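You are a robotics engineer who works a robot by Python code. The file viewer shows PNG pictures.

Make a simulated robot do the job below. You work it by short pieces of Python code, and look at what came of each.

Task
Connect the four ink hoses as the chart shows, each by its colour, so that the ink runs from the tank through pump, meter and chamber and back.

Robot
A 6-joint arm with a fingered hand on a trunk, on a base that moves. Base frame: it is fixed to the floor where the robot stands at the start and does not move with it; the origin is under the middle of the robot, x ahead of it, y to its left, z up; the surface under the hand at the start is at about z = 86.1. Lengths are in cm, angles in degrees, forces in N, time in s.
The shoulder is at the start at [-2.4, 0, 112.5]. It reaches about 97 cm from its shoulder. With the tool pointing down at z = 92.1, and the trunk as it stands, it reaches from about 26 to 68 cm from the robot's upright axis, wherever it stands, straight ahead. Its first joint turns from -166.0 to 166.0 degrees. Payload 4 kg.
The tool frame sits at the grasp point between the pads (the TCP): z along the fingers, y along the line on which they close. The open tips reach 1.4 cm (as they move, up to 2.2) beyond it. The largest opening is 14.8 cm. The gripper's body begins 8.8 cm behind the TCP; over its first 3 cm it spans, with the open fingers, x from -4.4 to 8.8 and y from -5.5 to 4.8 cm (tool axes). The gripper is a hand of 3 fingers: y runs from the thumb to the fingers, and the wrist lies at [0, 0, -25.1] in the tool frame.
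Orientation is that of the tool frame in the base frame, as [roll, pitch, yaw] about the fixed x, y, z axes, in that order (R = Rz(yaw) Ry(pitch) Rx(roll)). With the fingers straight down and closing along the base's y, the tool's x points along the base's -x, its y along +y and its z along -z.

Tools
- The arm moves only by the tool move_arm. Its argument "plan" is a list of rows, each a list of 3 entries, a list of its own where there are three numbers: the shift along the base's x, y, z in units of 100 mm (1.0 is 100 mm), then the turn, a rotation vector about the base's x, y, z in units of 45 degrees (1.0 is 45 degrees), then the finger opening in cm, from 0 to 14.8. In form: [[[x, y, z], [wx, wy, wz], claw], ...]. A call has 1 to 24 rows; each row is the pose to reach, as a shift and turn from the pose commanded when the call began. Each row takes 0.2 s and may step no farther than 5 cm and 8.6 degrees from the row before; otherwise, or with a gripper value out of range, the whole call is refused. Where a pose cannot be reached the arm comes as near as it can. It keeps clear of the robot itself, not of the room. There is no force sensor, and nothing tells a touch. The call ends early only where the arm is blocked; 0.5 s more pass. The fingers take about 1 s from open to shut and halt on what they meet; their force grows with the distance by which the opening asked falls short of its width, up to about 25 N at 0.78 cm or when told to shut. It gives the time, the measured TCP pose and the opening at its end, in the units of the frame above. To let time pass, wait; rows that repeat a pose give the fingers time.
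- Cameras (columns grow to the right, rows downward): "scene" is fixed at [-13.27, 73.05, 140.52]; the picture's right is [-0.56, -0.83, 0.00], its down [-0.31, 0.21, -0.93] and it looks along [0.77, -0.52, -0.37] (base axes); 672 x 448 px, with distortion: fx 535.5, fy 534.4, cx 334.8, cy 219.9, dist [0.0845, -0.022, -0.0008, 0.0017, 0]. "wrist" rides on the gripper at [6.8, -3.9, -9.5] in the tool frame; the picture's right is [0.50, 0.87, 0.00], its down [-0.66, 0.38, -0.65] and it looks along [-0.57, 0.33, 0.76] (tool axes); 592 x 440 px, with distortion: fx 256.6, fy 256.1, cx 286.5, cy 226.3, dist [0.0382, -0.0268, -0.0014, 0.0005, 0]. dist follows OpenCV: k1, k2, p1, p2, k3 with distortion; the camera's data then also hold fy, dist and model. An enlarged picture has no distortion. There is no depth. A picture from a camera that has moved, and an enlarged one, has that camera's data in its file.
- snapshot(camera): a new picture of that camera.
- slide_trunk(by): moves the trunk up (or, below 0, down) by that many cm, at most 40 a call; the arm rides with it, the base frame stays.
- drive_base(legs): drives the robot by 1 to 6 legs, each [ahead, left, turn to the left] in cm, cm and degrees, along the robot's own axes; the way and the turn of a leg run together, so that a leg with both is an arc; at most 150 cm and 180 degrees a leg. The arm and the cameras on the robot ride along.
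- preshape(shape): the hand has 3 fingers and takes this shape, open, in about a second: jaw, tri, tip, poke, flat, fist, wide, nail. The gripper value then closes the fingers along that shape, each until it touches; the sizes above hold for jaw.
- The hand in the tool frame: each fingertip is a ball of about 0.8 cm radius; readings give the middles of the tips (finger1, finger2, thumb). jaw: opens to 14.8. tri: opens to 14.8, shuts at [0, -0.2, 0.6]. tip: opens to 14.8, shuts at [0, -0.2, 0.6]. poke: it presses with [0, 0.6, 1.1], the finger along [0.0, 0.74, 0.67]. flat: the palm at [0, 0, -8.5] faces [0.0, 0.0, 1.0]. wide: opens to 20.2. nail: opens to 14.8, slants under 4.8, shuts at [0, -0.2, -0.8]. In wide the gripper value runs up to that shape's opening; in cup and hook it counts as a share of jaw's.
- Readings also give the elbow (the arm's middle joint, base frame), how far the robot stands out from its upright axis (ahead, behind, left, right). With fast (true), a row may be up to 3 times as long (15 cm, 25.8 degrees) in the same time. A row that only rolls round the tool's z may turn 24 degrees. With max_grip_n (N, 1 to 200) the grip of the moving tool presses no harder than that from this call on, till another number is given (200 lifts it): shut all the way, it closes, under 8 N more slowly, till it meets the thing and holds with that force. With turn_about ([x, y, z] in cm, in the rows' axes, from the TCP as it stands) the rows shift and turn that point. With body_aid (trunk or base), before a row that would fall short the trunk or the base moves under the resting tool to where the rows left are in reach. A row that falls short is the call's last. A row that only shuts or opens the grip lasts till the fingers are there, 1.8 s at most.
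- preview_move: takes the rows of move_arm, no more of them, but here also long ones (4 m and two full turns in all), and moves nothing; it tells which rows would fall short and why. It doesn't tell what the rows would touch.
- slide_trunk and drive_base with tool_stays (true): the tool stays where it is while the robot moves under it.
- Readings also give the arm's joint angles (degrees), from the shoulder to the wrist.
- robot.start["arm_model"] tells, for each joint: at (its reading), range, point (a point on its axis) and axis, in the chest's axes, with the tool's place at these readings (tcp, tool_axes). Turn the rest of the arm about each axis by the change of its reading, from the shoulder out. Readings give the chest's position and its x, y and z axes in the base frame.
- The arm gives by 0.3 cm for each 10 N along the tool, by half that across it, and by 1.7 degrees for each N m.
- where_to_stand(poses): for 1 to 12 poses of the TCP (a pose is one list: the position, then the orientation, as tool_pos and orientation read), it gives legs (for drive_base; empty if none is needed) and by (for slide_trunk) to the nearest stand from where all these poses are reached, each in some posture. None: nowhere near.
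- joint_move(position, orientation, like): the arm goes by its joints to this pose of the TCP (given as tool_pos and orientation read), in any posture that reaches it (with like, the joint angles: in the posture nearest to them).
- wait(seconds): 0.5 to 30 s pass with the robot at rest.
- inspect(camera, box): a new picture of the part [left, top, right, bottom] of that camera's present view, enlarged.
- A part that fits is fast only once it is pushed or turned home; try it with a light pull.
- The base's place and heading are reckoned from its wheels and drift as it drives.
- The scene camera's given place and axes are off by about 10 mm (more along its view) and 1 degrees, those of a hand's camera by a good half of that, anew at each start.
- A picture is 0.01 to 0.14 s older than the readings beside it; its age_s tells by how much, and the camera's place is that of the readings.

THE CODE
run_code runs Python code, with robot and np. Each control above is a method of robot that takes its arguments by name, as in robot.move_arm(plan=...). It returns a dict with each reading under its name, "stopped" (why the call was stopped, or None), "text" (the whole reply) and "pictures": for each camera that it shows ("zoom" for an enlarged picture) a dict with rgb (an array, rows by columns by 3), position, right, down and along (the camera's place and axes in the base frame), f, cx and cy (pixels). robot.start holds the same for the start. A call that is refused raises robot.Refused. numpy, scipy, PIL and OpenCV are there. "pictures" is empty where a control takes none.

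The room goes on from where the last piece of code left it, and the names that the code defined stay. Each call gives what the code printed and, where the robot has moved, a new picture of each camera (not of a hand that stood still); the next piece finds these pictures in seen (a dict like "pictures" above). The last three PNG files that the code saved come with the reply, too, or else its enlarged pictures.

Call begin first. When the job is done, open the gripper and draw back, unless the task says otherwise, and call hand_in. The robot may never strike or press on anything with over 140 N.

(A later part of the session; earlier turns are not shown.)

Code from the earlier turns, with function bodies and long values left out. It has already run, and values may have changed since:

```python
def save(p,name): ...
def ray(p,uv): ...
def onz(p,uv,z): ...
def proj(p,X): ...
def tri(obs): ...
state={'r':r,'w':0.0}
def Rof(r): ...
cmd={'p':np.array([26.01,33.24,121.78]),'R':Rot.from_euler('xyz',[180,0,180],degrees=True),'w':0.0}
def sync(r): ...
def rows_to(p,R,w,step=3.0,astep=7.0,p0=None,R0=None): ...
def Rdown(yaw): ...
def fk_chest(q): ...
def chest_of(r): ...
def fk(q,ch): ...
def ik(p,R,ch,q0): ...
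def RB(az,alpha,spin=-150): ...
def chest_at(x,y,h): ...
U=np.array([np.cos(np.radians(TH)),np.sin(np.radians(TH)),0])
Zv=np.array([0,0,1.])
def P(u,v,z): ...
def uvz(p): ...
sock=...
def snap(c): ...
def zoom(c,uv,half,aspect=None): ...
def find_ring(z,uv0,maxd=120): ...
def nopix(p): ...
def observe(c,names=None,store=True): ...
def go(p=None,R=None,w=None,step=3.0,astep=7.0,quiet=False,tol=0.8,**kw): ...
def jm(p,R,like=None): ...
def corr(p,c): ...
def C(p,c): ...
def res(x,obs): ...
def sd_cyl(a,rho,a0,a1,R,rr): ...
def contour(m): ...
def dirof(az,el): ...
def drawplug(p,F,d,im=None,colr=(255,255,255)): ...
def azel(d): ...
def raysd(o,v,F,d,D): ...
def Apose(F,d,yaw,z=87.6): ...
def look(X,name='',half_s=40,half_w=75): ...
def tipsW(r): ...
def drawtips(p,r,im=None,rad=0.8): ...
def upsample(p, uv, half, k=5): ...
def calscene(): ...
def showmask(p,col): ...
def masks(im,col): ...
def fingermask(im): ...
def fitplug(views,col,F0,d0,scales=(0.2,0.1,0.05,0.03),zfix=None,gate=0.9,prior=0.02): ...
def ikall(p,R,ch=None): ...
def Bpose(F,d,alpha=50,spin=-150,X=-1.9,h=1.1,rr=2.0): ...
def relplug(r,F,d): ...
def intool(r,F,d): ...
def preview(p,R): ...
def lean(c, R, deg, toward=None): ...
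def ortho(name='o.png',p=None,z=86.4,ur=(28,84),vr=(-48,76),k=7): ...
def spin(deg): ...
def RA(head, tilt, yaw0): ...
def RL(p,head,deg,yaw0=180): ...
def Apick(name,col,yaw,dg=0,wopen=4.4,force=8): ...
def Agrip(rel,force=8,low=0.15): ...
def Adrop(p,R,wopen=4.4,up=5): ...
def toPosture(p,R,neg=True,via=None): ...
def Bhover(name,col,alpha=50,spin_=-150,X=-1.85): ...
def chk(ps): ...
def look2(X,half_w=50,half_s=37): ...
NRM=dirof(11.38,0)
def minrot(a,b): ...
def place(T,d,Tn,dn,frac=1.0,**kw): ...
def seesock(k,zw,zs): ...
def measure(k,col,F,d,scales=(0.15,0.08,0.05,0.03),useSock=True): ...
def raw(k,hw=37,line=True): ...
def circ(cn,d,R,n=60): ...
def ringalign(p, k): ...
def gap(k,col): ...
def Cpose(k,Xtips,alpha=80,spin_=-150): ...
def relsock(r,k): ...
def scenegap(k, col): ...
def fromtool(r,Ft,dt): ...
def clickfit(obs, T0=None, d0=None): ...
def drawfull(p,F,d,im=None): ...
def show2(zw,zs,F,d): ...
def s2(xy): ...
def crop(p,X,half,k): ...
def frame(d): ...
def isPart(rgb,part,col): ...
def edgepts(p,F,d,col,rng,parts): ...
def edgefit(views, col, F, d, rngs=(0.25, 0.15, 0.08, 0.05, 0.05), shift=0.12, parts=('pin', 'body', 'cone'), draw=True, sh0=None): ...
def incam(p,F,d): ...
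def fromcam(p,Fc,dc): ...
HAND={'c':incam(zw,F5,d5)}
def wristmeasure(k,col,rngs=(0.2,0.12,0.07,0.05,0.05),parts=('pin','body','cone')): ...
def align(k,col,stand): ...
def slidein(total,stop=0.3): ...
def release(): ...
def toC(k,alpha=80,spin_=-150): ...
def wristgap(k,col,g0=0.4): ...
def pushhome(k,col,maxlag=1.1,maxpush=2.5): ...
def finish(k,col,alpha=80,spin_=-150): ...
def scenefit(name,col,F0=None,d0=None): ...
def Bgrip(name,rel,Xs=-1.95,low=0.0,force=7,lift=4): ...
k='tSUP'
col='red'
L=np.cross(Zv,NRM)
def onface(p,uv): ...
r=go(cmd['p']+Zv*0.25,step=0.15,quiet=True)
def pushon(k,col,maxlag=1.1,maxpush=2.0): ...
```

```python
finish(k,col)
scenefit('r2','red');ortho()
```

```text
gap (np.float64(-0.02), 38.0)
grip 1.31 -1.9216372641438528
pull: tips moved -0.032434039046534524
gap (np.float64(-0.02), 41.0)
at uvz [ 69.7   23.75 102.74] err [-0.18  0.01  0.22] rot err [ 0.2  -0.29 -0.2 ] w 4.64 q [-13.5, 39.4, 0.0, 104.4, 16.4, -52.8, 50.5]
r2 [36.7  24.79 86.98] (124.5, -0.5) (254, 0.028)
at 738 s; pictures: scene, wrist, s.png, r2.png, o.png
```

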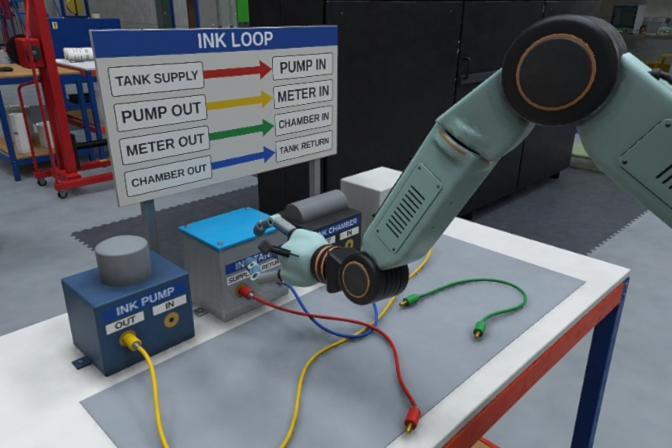

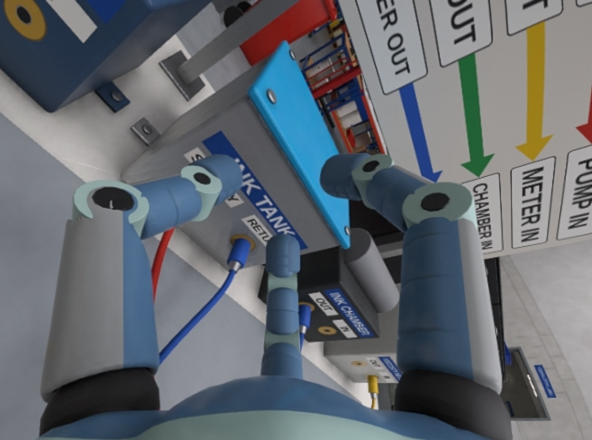

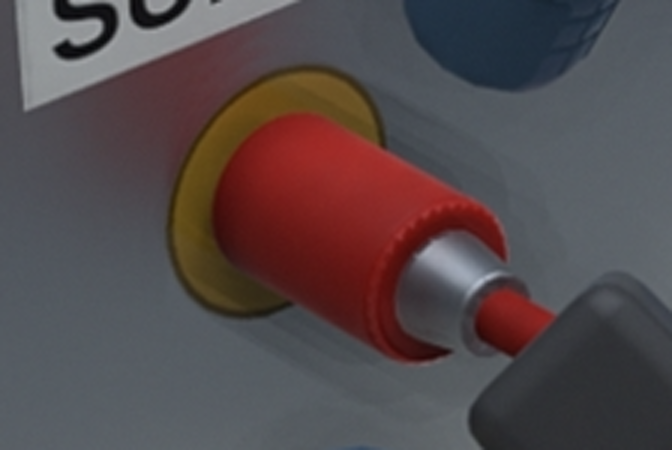

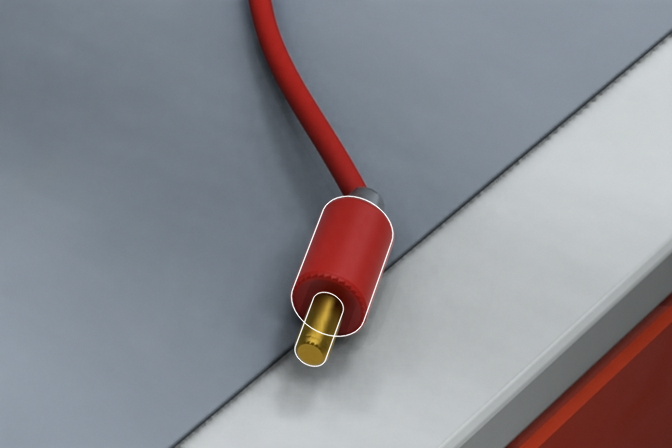

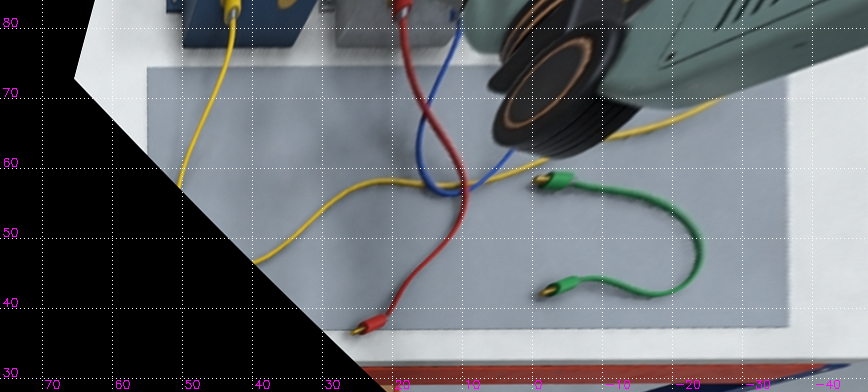

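```python
r=go(P(56,22,112),RB(20,55),quiet=True)
r=toPosture(P(52,22,112),Rdown(-70),neg=False)
rel=Apick('r2','red',-55.5,0)
```

```text
[array([-11.12,  22.58,   0.  ,  75.83,  -1.53,  74.07,   2.21])]
jm at [ 51.94  22.02 111.94] err [-0.06  0.02 -0.06] [ 0.03 -0.2   0.1 ] [-11.1, 22.3, 0.0, 76.4, -1.5, 73.6, 2.1] None
at uvz [37.68 23.71 90.16] err [ 0.02 -0.02 -0.06] rot err [ 0.08 -0.18 -0.2 ] w 4.34 q [-16.1, 22.3, 0.0, 120.0, -4.1, 30.3, -4.1]
[36.64 24.73 86.99] (124.6, -0.2) (218, 0.025)
[[ 1.26 -2.06  2.61]
 [-3.98 -2.11  2.64]
 [-1.39  2.51  2.52]]
at 745 s; pictures: scene, wrist, w.png, s.png
```

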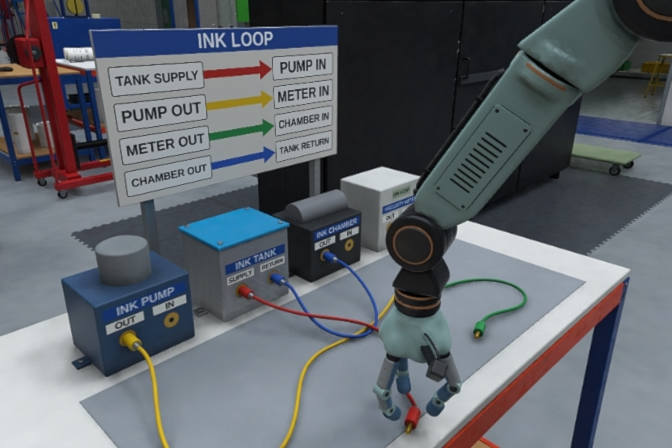

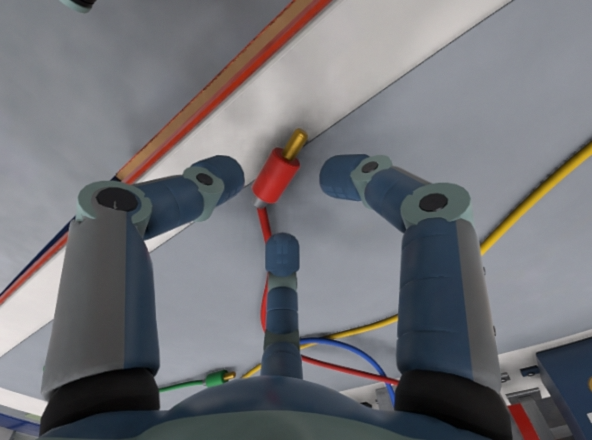

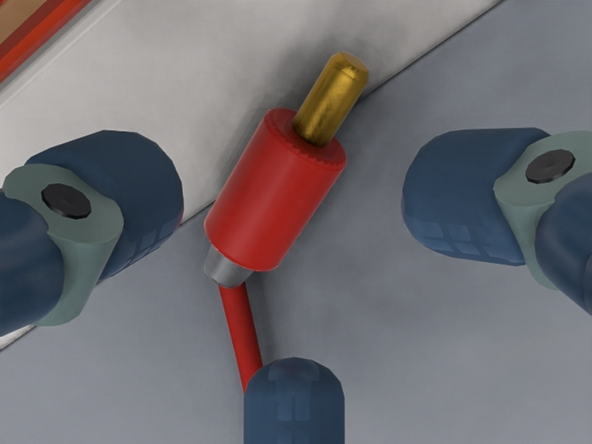

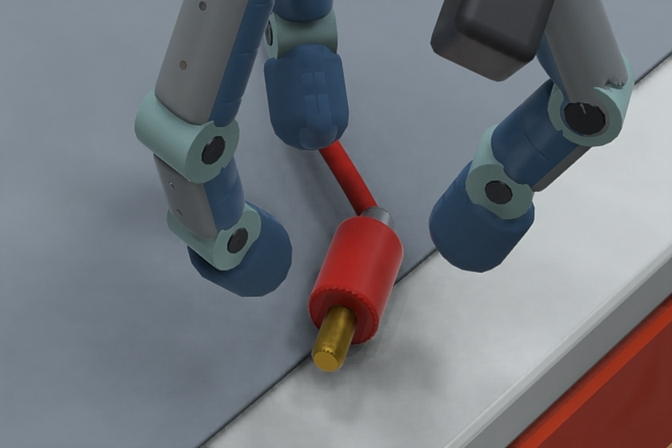

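```python
Agrip(rel)
r=state['r']
if r['width']>1.3:
    p=P(41,26,92);r=go(p,RL(p,-65,0,0),step=1.5,quiet=True)
    p=P(48,32,94);r=go(p,RL(p,-115,1,0),step=1.5,quiet=True);print(r['width'],r['fingertips'])
    p=P(56,35.5,93);r=go(p,RL(p,-150,3,0),step=1.5);print(r['width'],r['fingertips'])
```

```text
at uvz [37.71 23.87 87.81] err [ 0.05  0.14 -0.04] rot err [ 0.08 -0.18 -0.2 ] w 4.34 q [-16.2, 25.3, 0.0, 120.2, -4.6, 27.1, -3.5]
2.15 [[1.36, 0.95, 0.54], [-1.3, 0.83, 0.53], [-0.01, -1.91, 0.52]]
2.08 [[1.47, 0.91, 0.51], [-1.3, 0.83, 0.53], [-0.01, -1.91, 0.52]]
2.09 [[1.47, 0.91, 0.51], [-1.3, 0.83, 0.53], [-0.01, -1.91, 0.52]]
at uvz [55.99 35.52 93.02] err [-0.01  0.02  0.02] rot err [-0.03  0.2   0.21] w 2.09 q [-22.2, 43.4, 0.0, 71.9, -3.4, 54.8, 94.4]
2.09 [[1.47, 0.91, 0.51], [-1.3, 0.83, 0.53], [-0.01, -1.91, 0.52]]
at 754 s; pictures: scene, wrist
```

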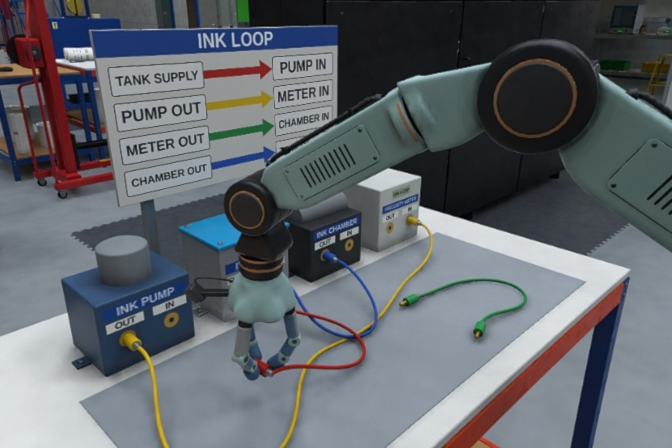

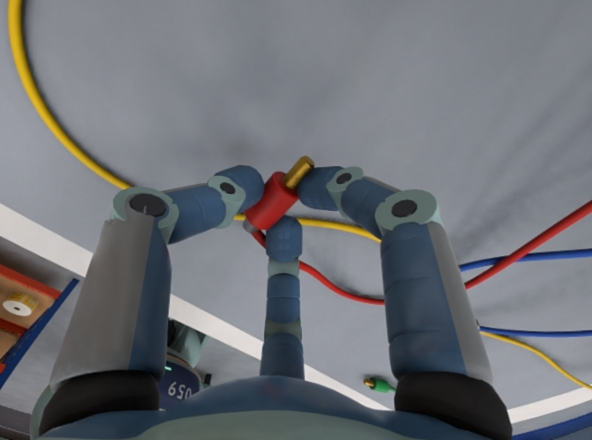

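```python
p=P(63.5,37,90);r=go(p,RL(p,-150,4.5,0),step=1.5)
state['zgrip']=87.95
Adrop(p,RL(p,-150,4.5,0),up=6)
p=P(56,22,112);r=go(P(60,30,104),RL(P(60,30,104),-120,2,0),quiet=True);r=go(p,Rdown(-100),quiet=True)
scenefit('r2','red',P(63.5,37,86.98)+dirof(30,0)*1.3,dirof(30,0))
```

```text
at uvz [63.49 37.03 89.84] err [-0.01  0.03 -0.16] rot err [-0.21  0.14  0.19] w 2.09 q [-20.9, 59.5, 0.0, 44.4, -3.1, 64.7, 92.4]
2.09 [[1.47, 0.91, 0.51], [-1.3, 0.83, 0.53], [-0.01, -1.91, 0.52]]
at uvz [63.46 37.09 88.07] err [-0.04  0.09 -0.08] rot err [-0.18  0.04  0.19] w 2.09 q [-20.9, 60.8, 0.0, 44.8, -3.1, 62.9, 92.5]
r2 [64.65 37.63 86.98] (20.4, -0.0) (210, 0.018)
at 763 s; pictures: scene, wrist, r2.png
```

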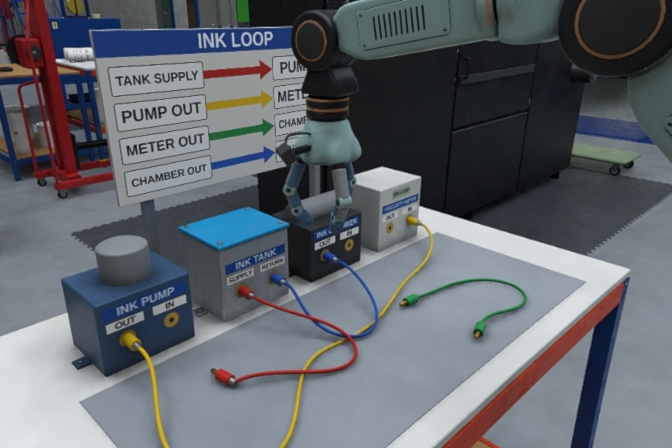

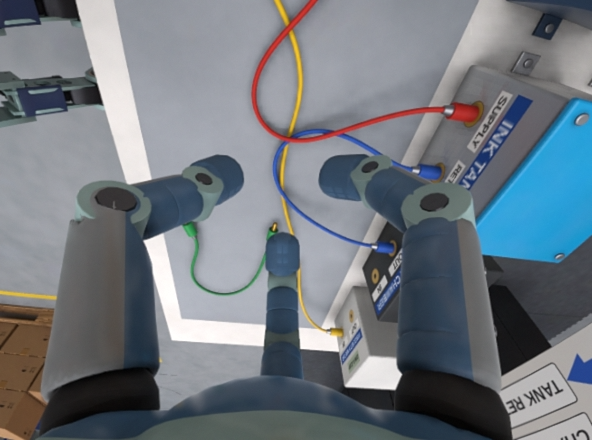

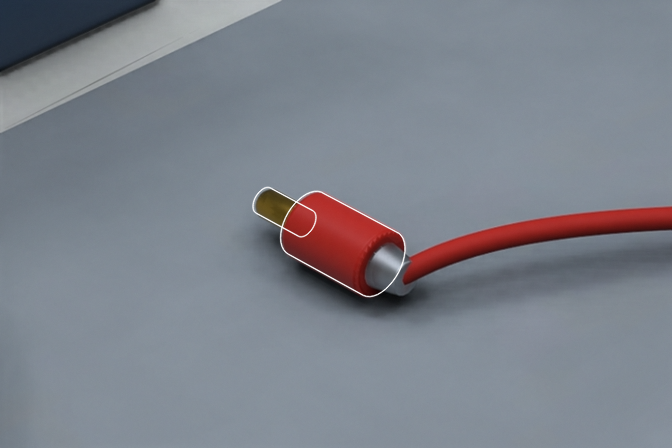

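```python
r=toPosture(P(57,30,110),RB(20.4,50),neg=True)
rel=Bhover('r2','red',alpha=48)
```

```text
[array([-20.82,  11.99,   0.  , 113.04,  78.86, -10.37, -13.64])]
jm at [ 57.03  30.1  110.1 ] err [0.03 0.1  0.1 ] [ 0.2   0.02 -0.  ] [-20.8, 11.9, 0.0, 113.2, 78.1, -10.3, -12.7] None
at uvz [63.1  37.36 90.35] err [ 0.02 -0.01  0.04] rot err [ 0.03 -0.18 -0.09] w 3.5 q [-24.9, 42.4, 0.0, 97.5, 43.5, -19.7, 26.1]
[64.6  37.59 86.98] (20.9, 0.1) (175, 0.017)
[[ 0.54  0.01  4.87]
 [-1.89 -2.23  1.98]
 [-1.88  2.26  2.  ]]
at 768 s; pictures: scene, wrist, s.png, w.png
```

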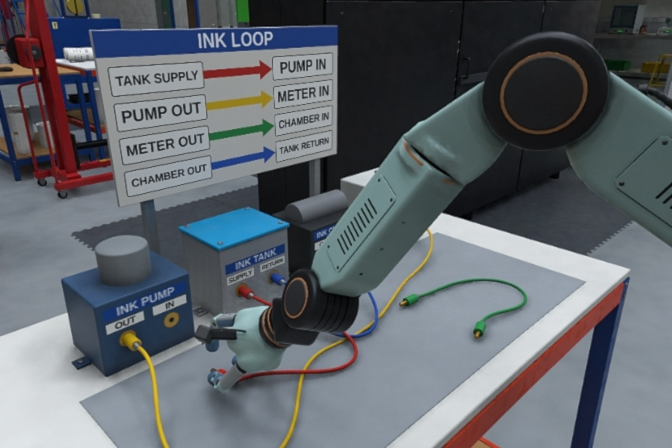

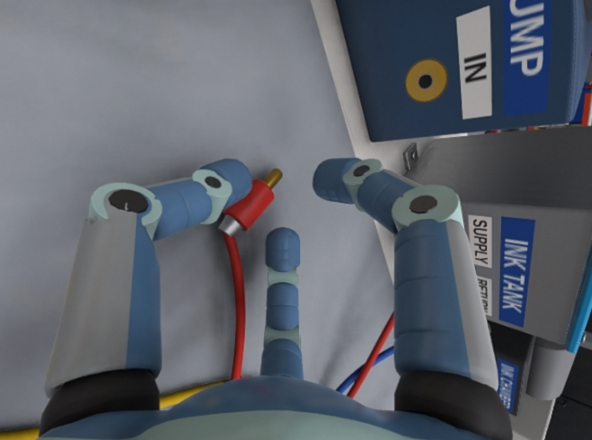

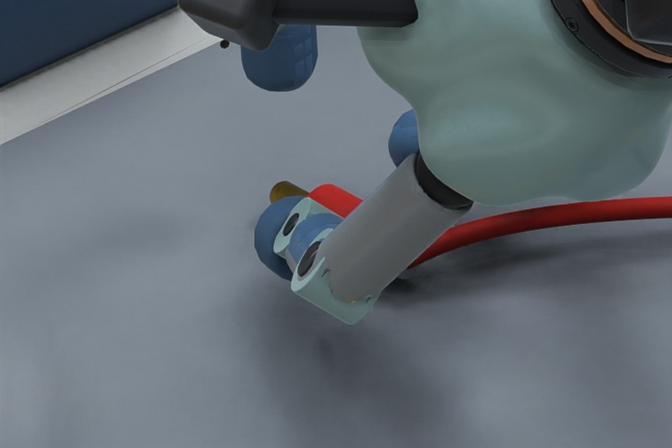

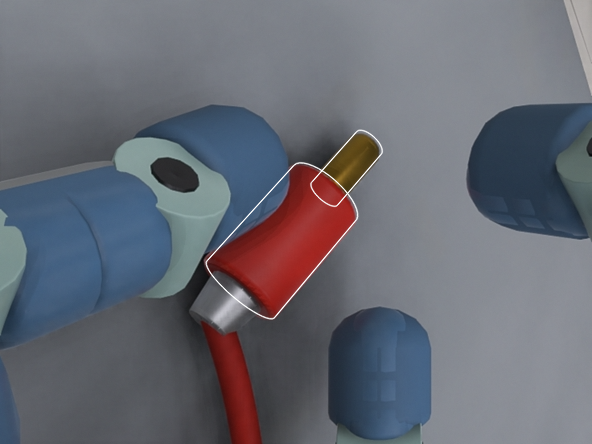

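```python
k='pIN'
r=Bgrip('r2',rel)
if r['width']>1.2:
    r=go(P(70,38.0,92.8),RB(11.4,57),step=1.3,astep=4);print(r['width'],r['fingertips'])
    zw,zs=look2(cmd['p']+U,half_w=50);F,d=fromcam(zw,*HAND['c']);show2(zw,zs,F,d)
```

```text
at uvz [62.82 37.57 88.61] err [-0.19  0.23  0.29] rot err [ 0.16 -0.19  0.07] w 3.48 q [-24.8, 44.6, 0.0, 97.2, 39.4, -21.0, 30.3]
[[ 0.33  0.27  3.13]
 [-2.1  -1.98  0.24]
 [-2.13  2.51  0.29]]
at uvz [62.88 37.39 88.37] err [-0.14  0.05  0.3 ] rot err [ 0.33 -0.13  0.  ] w 2.14 q [-24.7, 44.8, 0.0, 97.3, 38.6, -21.1, 31.2]
1.39 [[-0.49  0.1   1.61]
 [-1.77 -1.43  0.21]
 [-1.76  1.6   0.21]] [[0.87, 0.44, 0.64], [-1.54, 0.84, 0.62], [-0.04, -1.8, 0.61]]
1.37 [[0.47, 0.3, 0.3], [-1.13, 0.9, 0.54], [-0.03, -1.63, 0.61]]
at uvz [69.99 37.97 92.82] err [-0.01 -0.03  0.02] rot err [-0.04  0.22  0.17] w 1.37 q [-26.2, 48.8, 0.0, 84.0, 58.5, -27.0, 16.0]
1.37 [[0.47, 0.3, 0.3], [-1.13, 0.9, 0.54], [-0.03, -1.63, 0.61]]
at 774 s; pictures: scene, wrist, w.png, s.png
```

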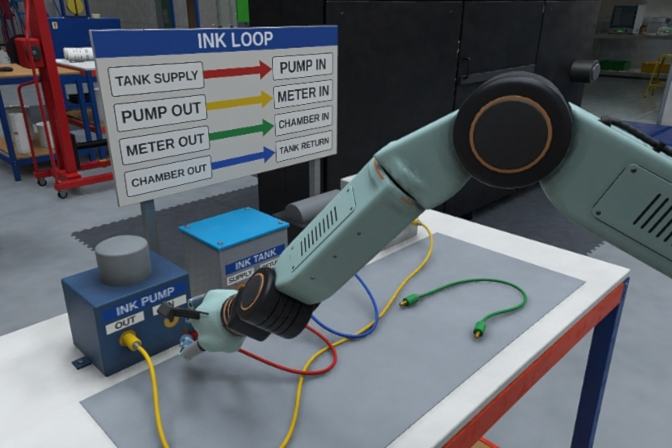

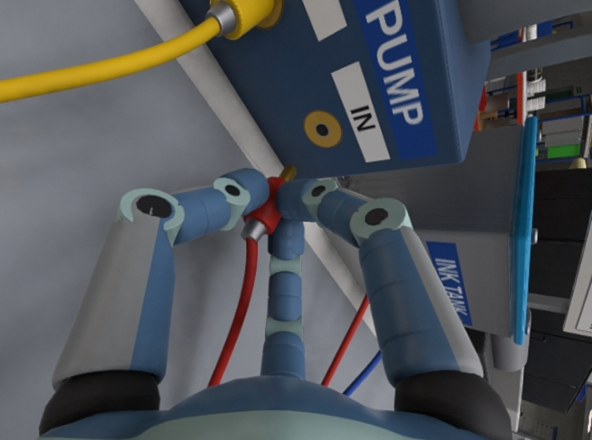

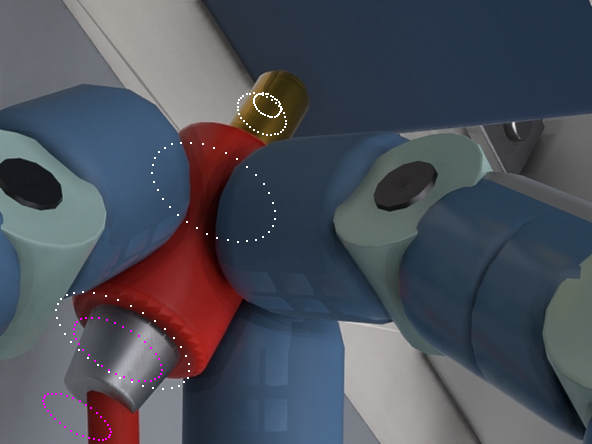

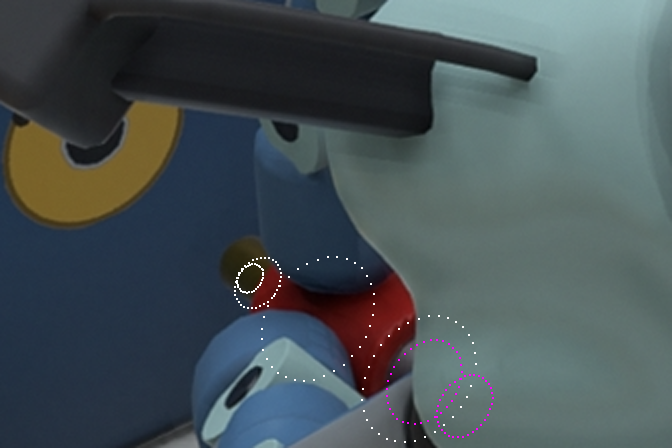

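```python
F5,d5=clickfit([(zw,(287,86),(99,394)),(zs,s2((235,259)),None)],F+1.61*d,d)
F5,d5=edgefit([zw,zs],'red',F5,d5,rngs=(0.15,0.1,0.08,0.05,0.05))
print(uvz(F5),azel(d5),relplug(state['r'],F5,d5));show2(zw,zs,F5,d5)
```

```text
click [73.46 38.26 91.24] (13.0, -3.7) [-0. -0.  0. -0.  0. -0.]
edgefit F [71.69 38.31 91.52] (13.1, -3.7) n [91, 27] shift [-0.08 -0.03] sd deg [0.59 0.32] rms 0.01
[71.69 38.31 91.52] (13.1, -3.7) [[-1.16 -0.31  1.6 ]
 [-1.59 -1.62  0.57]
 [-1.63  1.12  0.26]]
at 774 s; pictures: g.png, w.png, s.png
```

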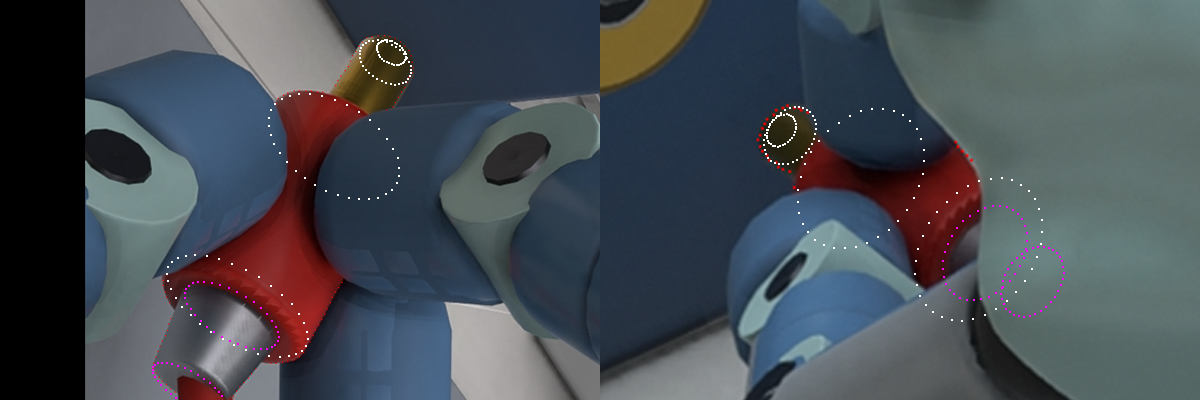

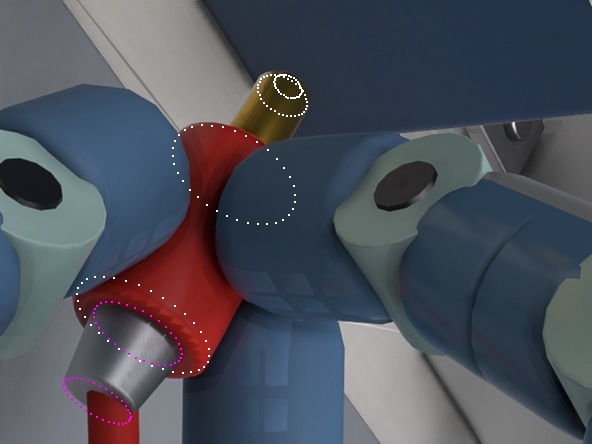

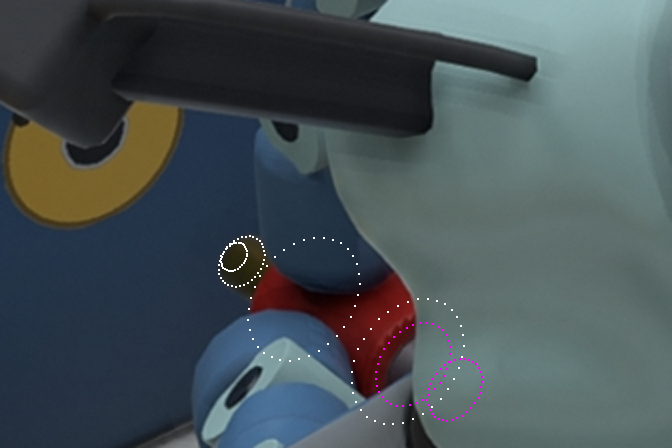

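```python
HAND['c']=incam(zw,F5,d5)
place(F5+1.62*d5,d5,sock[k]-NRM*2.6,NRM)
T,d,S=wristmeasure(k,col)
place(T,d,S-NRM*0.4+L*0.05+Zv*0.10,NRM,step=0.6);raw(k)
```

```text
at uvz [71.32 38.12 92.58] err [-0.06  0.23  0.01] rot err [-0.06 -0.07  0.15] w 1.37 q [-26.5, 51.5, 0.0, 81.5, 55.3, -31.4, 20.0]
edgefit F [73.08 38.14 91.39] (11.2, 0.1) n [89] shift [] sd deg [0.64 0.34] rms 0.009
  moved in hand [ 0.    0.   -0.02] 0.3
  sock off [-0.02 -0.02 -0.01]
  tip-sock [-2.67  0.01 -0.  ] (11.2, 0.1)
at uvz [73.67 37.9  92.64] err [ 0.01 -0.04 -0.03] rot err [-0.01 -0.08 -0.05] w 1.37 q [-25.4, 54.0, 0.0, 75.5, 59.2, -28.8, 14.8]
at 777 s; pictures: scene, wrist, g.png, w.png, s.png
```

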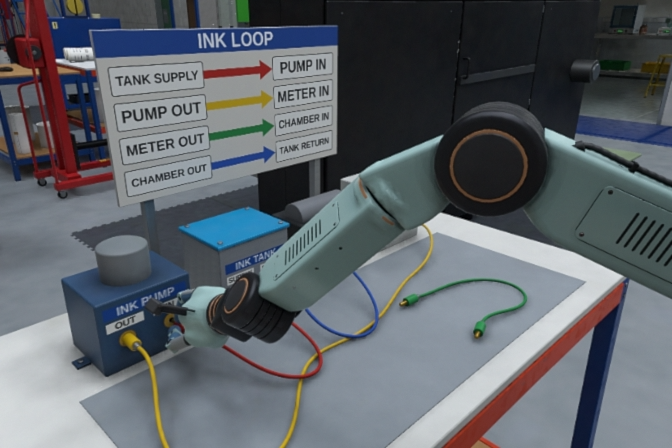

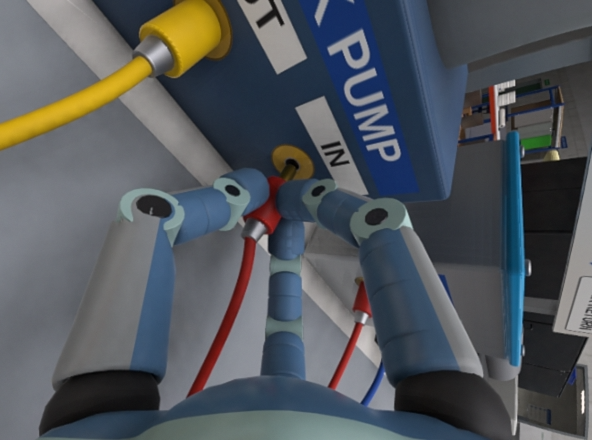

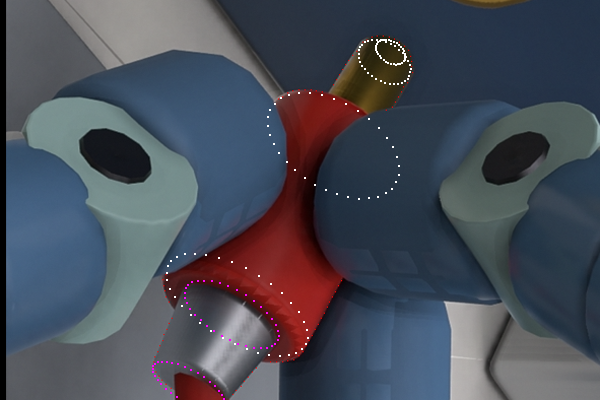

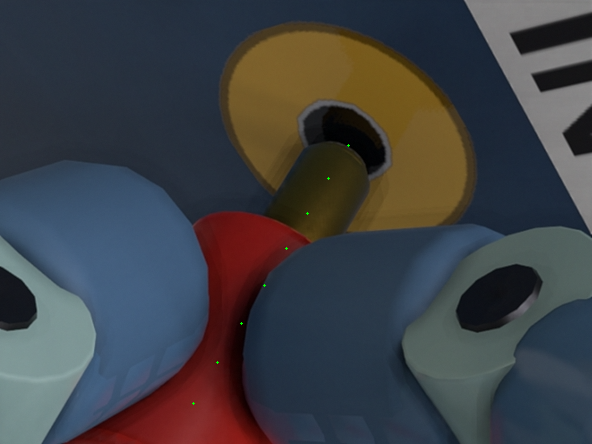

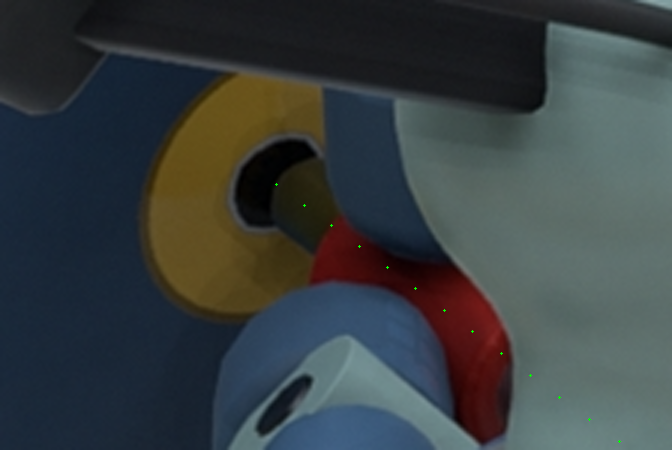

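```python
slidein(1.55);raw(k,line=False)
```

```text
at uvz [74.28 38.04 92.73] err [-0.18  0.09  0.06] rot err [ 0.14 -0.21 -0.05] w 1.4 q [-25.2, 54.7, 0.0, 73.7, 60.7, -28.1, 13.0]
at uvz [74.56 37.97 92.62] err [-0.15  0.02 -0.05] rot err [-0.06 -0.12 -0.02] w 1.37 q [-25.2, 55.0, 0.0, 73.1, 61.1, -27.8, 12.3]
at uvz [74.92 37.95 92.88] err [-0.04  0.    0.21] rot err [ 0.02 -0.19 -0.12] w 1.4 q [-25.0, 55.3, 0.0, 72.2, 61.8, -27.5, 11.5]
at uvz [75.02 37.92 92.79] err [-0.19 -0.03  0.12] rot err [ 0.02 -0.19 -0.12] w 1.43 q [-25.0, 55.5, 0.0, 71.7, 62.3, -27.4, 10.9]
pushed 1.55 lag 0.1877056824573994 [[0.23, 0.04, 0.23], [-0.98, 0.94, 0.43], [0.02, -1.41, 0.52]]
at 781 s; pictures: scene, wrist, w.png, s.png
```

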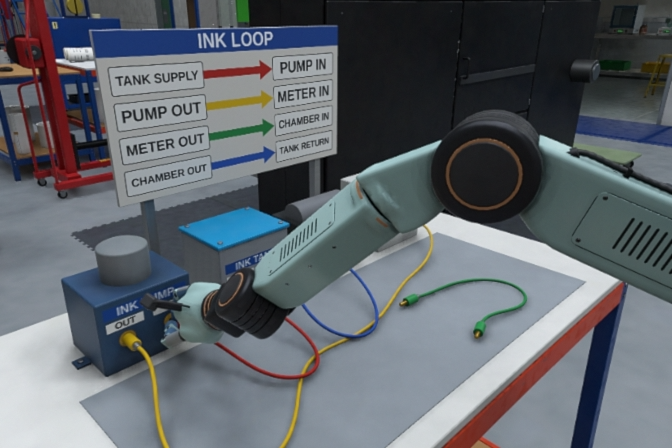

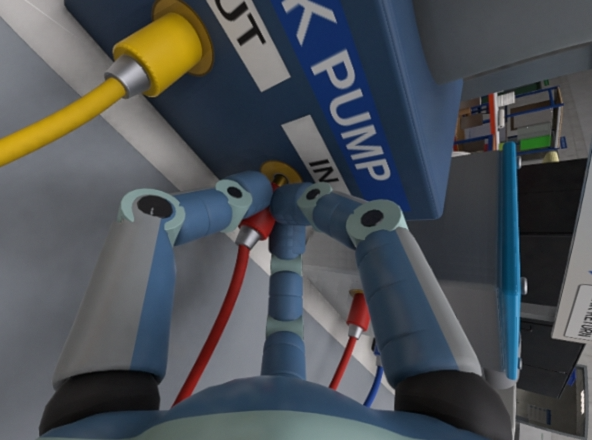

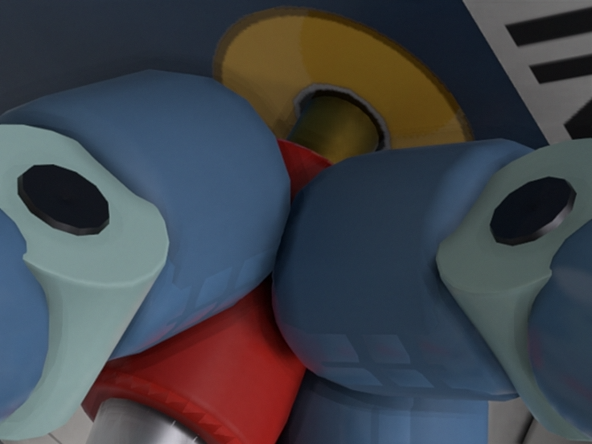

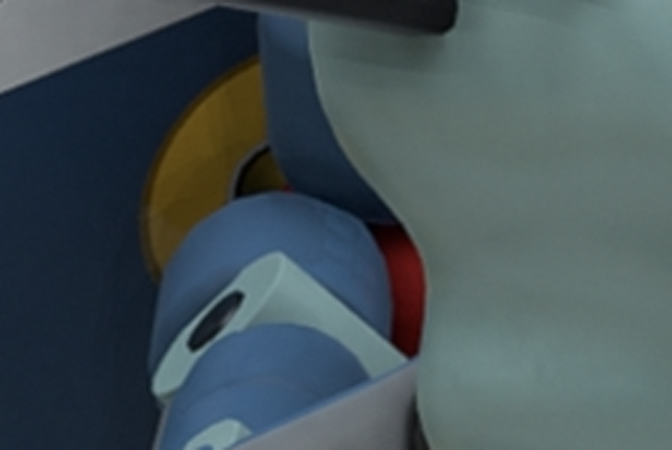

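```python
r=go(w=2.2,quiet=True);r=go(quiet=True)
release();print(scenegap(k,col));raw(k,hw=60)
```

```text
at uvz [71.98 37.99 93.37] err [-0.03  0.06  0.1 ] rot err [ 0.02 -0.19 -0.12] w 3.86 q [-26.2, 51.5, 0.0, 80.1, 57.1, -30.4, 17.7]
(np.float64(1.02), 65.0)
at 786 s; pictures: scene, wrist, w.png, s.png
```

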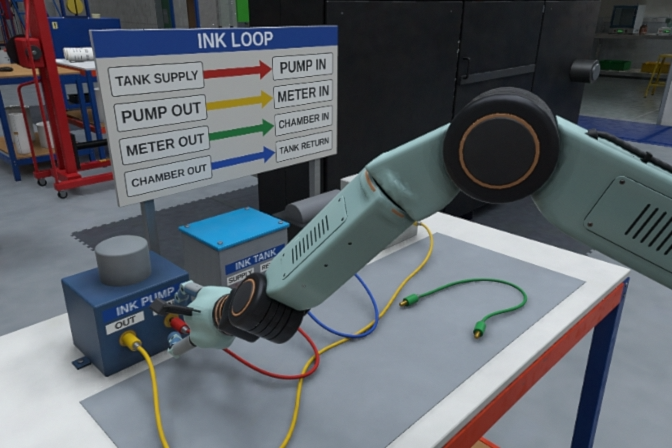

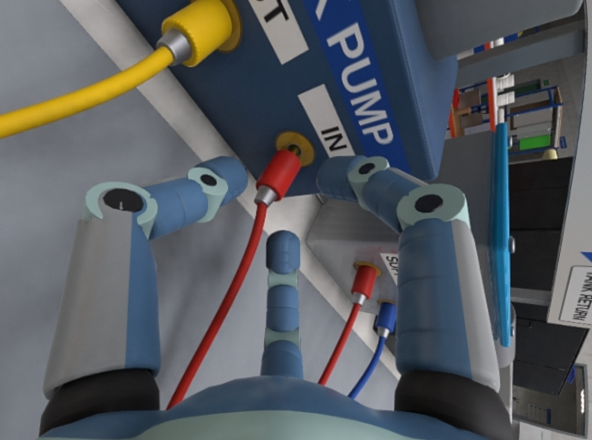

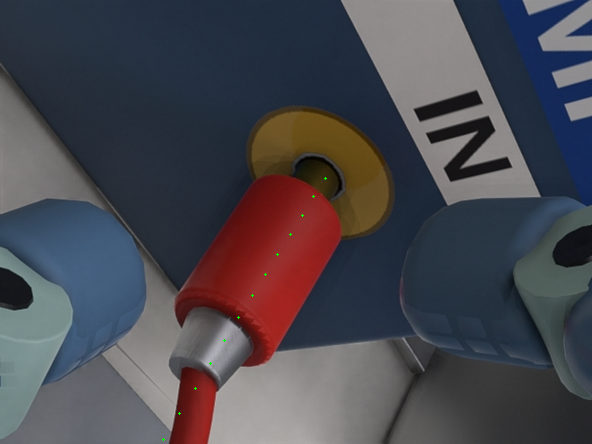

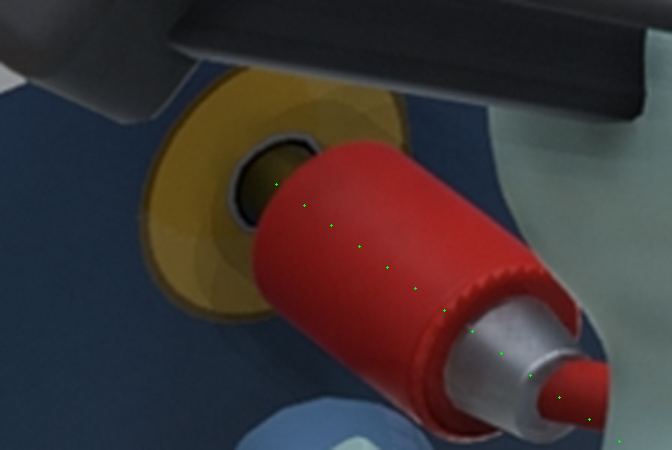

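```python
def conegrip(k,col,gap,dz=-0.1):
    toC(k)
    r=go(cmd['p']-NRM*(gap+3.7-4.5),w=3.0,step=0.3,quiet=True);r=go(quiet=True)
    c=relsock(r,k).mean(0)
    r=go(cmd['p']-L*(c[1]+0.0)+Zv*(dz-0.1-c[2]),step=0.2,quiet=True);print(relsock(r,k))
    r=go(w=0,max_grip_n=12,quiet=True);r=robot.wait(seconds=0.6);print(r['width'],relsock(r,k))
    c=relsock(r,k).mean(0)
    r=go(cmd['p']+Zv*np.clip(0.08-c[2],-0.1,0.25),step=0.15,quiet=True);print(r['width'],relsock(r,k),scenegap(k,col))
    raw(k,hw=60)
conegrip(k,col,1.02)
```

```text
[72.4  38.15 91.49] [-26.32  60.5    0.    81.32  32.44 -53.95  40.54] 0.0
at uvz [72.45 38.12 91.43] err [ 0.06 -0.03 -0.06] rot err [-0.2   0.1  -0.08] w 3.86 q [-26.3, 60.5, 0.0, 81.2, 32.7, -53.8, 40.1]
[[-3.85 -0.11  2.8 ]
 [-4.53 -2.56 -1.44]
 [-4.63  2.39 -1.49]]
[[-4.16 -0.1   1.81]
 [-4.73 -2.09 -1.48]
 [-4.73  1.76 -1.51]]
0.2 [[-4.32 -0.17  0.95]
 [-4.61 -0.94 -0.7 ]
 [-4.72  0.7  -0.64]]
0.2 [[-4.35 -0.19  1.13]
 [-4.59 -0.91 -0.48]
 [-4.75  0.68 -0.46]] (np.float64(0.88), 87.0)
at 794 s; pictures: scene, wrist, w.png, s.png
```

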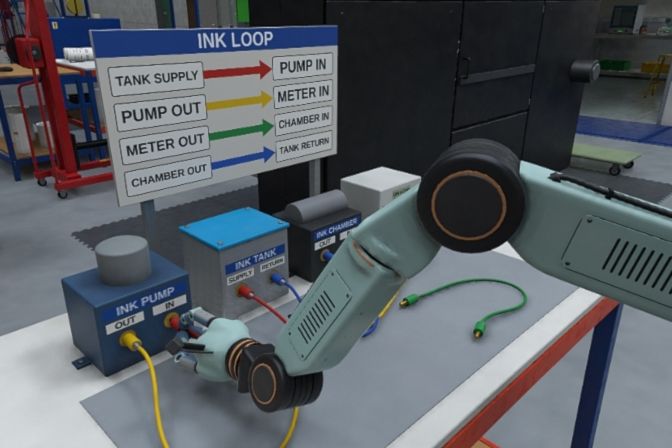

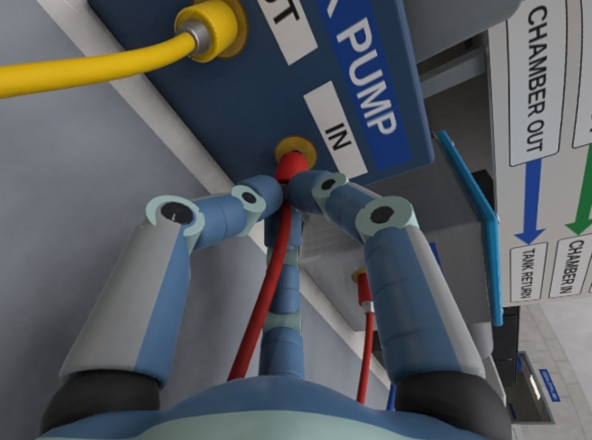

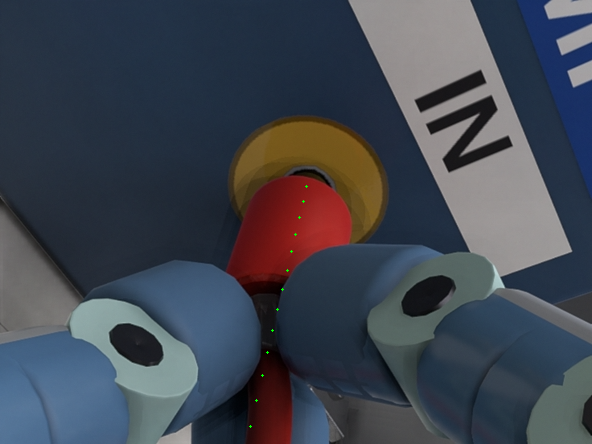

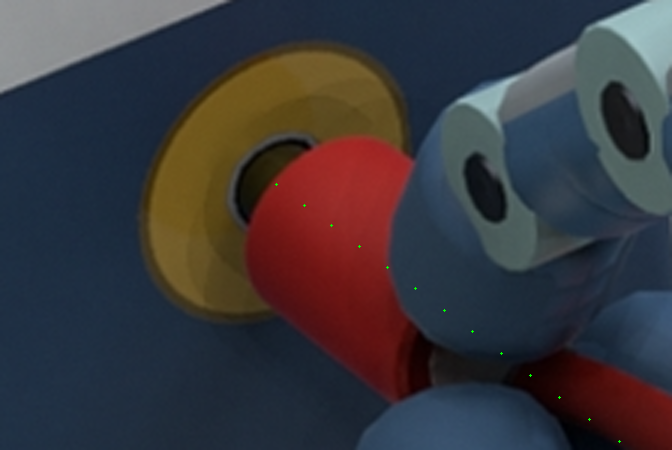

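```python
pushon(k,col,1.0,2.4)
```

```text
0.2 err [-0.26  0.01  0.02] tips [-4.38 -4.78 -4.78] 0.21 (np.float64(0.84), 86.0)
0.4 err [-0.25  0.07  0.07] tips [-4.16 -4.57 -4.57] 0.19 (np.float64(0.64), 81.0)
0.6 err [-0.3   0.04  0.05] tips [-4.02 -4.42 -4.42] 0.19 (np.float64(0.54), 61.0)
0.8 err [-0.41  0.08  0.07] tips [-3.93 -4.31 -4.33] 0.19 (np.float64(0.48), 58.0)
1.0 err [-0.68  0.14 -0.03] tips [-4.   -4.37 -4.4 ] 0.21 (np.float64(0.42), 56.0)
1.2 err [-0.72  0.19  0.06] tips [-3.83 -4.21 -4.24] 0.21 (np.float64(0.32), 51.0)
1.4 err [-0.53  0.    0.13] tips [-3.44 -3.82 -3.85] 0.21 (np.float64(-0.06), 42.0)
1.6 err [-0.7   0.03  0.15] tips [-3.42 -3.79 -3.82] 0.21 (np.float64(-0.08), 42.0)
1.8 err [-0.87  0.02  0.18] tips [-3.39 -3.76 -3.79] 0.25 (np.float64(-0.1), 43.0)
2.0 err [-0.99  0.1   0.18] tips [-3.31 -3.69 -3.71] 0.26 (np.float64(-0.1), 41.0)
2.2 err [-1.16  0.09  0.18] tips [-3.28 -3.66 -3.68] 0.23 (np.float64(-0.1), 42.0)
at 801 s; pictures: scene, wrist, w.png, s.png
```

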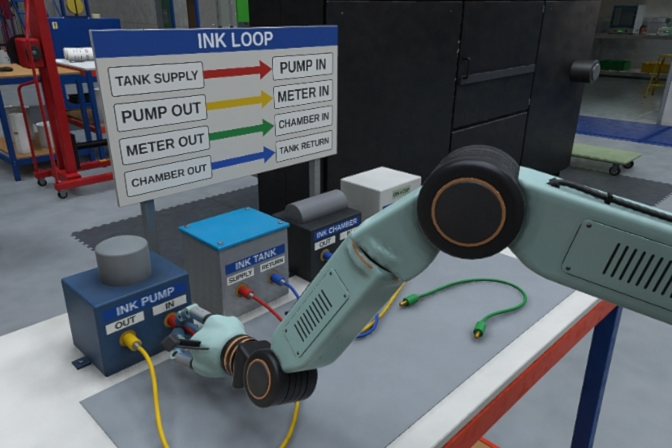

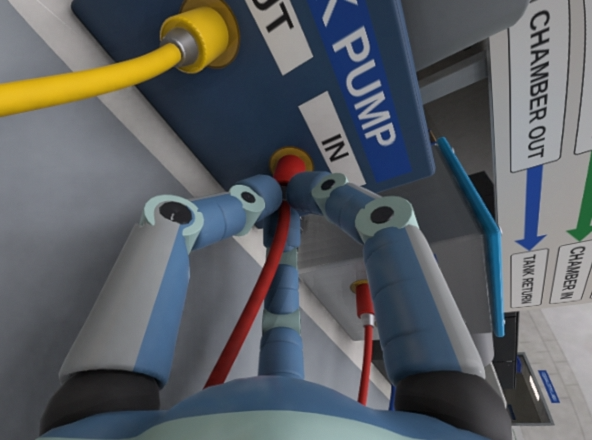

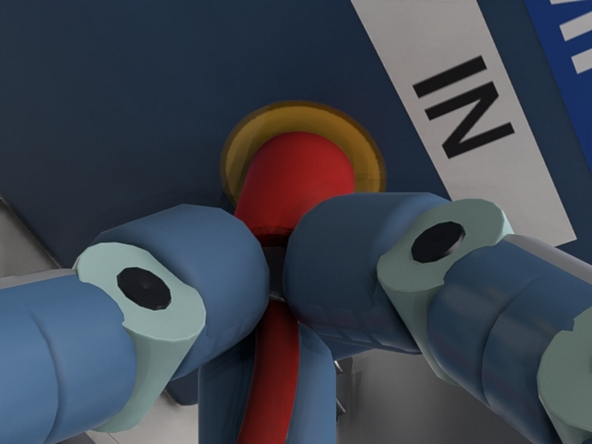

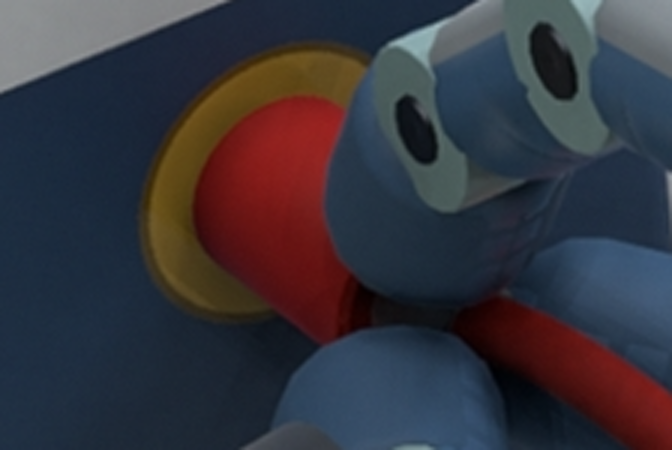

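```python
finish(k,col)
r=go(P(56,26,112),RB(20,55),quiet=True)
Sc=C(snap('scene'),'scene')
scenefit('g1','green',P(57.8,-1,86.98),dirof(101,0));scenefit('g2','green');ortho()
```

```text
gap (np.float64(-0.08), 42.0)
grip 1.32 -1.9062111065477183
pull: tips moved -0.05484187284566211
gap (np.float64(-0.1), 42.0)
at uvz [ 69.76  38.17 102.52] err [-0.03  0.04  0.03] rot err [-0.19  0.15  0.01] w 4.4 q [-28.1, 44.7, 0.0, 92.8, 36.6, -51.0, 36.0]
g1 [57.62 -1.07 86.98] (95.6, -0.4) (239, 0.021)
g2 [42.13 -1.93 86.98] (120.8, -0.5) (242, 0.028)
at 815 s; pictures: scene, wrist, g1.png, g2.png, o.png
```

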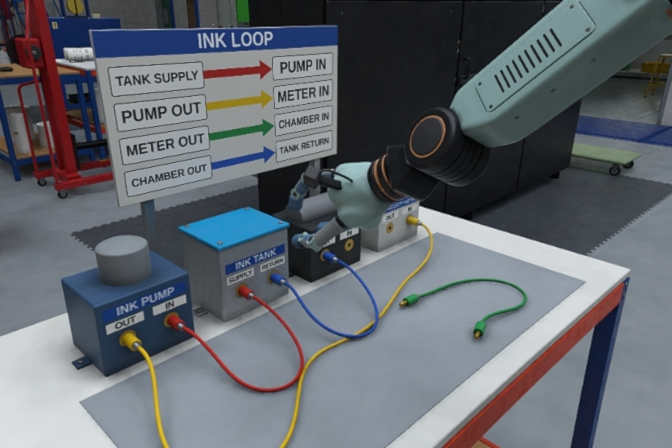

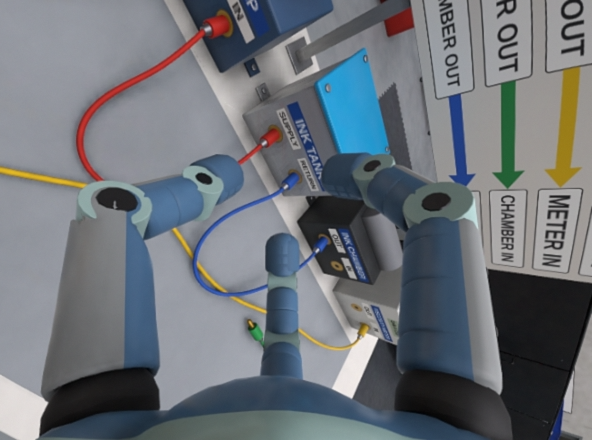

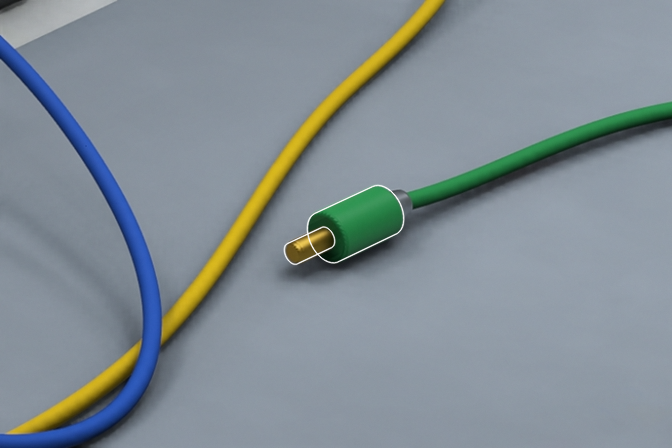

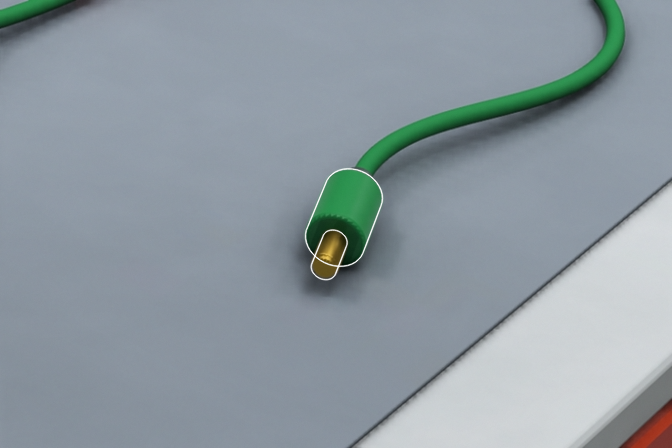

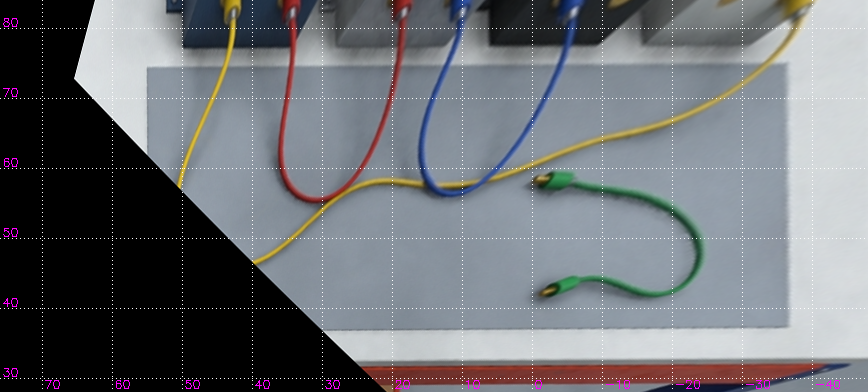

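```python
r=go(P(54,8,112),RB(15,55),quiet=True)
r=toPosture(P(53,2,112),Rdown(-85),neg=False)
rel=Apick('g1','green',-84.4,0,wopen=4.1)
```

```text
[array([10.77, 24.05,  0.  , 73.45,  1.49, 74.97, -5.29])]
jm at [ 53.06   1.84 112.06] err [ 0.06 -0.16  0.06] [-0.1   0.01 -0.2 ] [10.7, 24.1, 0.0, 73.3, 1.4, 75.1, -5.1] None
at uvz [57.89 -2.55 90.24] err [-0.05 -0.1   0.02] rot err [ 0.03  0.3  -0.2 ] w 4.13 q [13.4, 46.1, 0.0, 70.7, 2.1, 56.0, -9.0]
[57.62 -1.08 86.98] (95.8, -0.1) (212, 0.022)
[[ 0.89 -1.79  2.74]
 [-4.01 -1.76  2.68]
 [-1.49  2.45  2.65]]
at 822 s; pictures: scene, wrist, w.png, s.png
```

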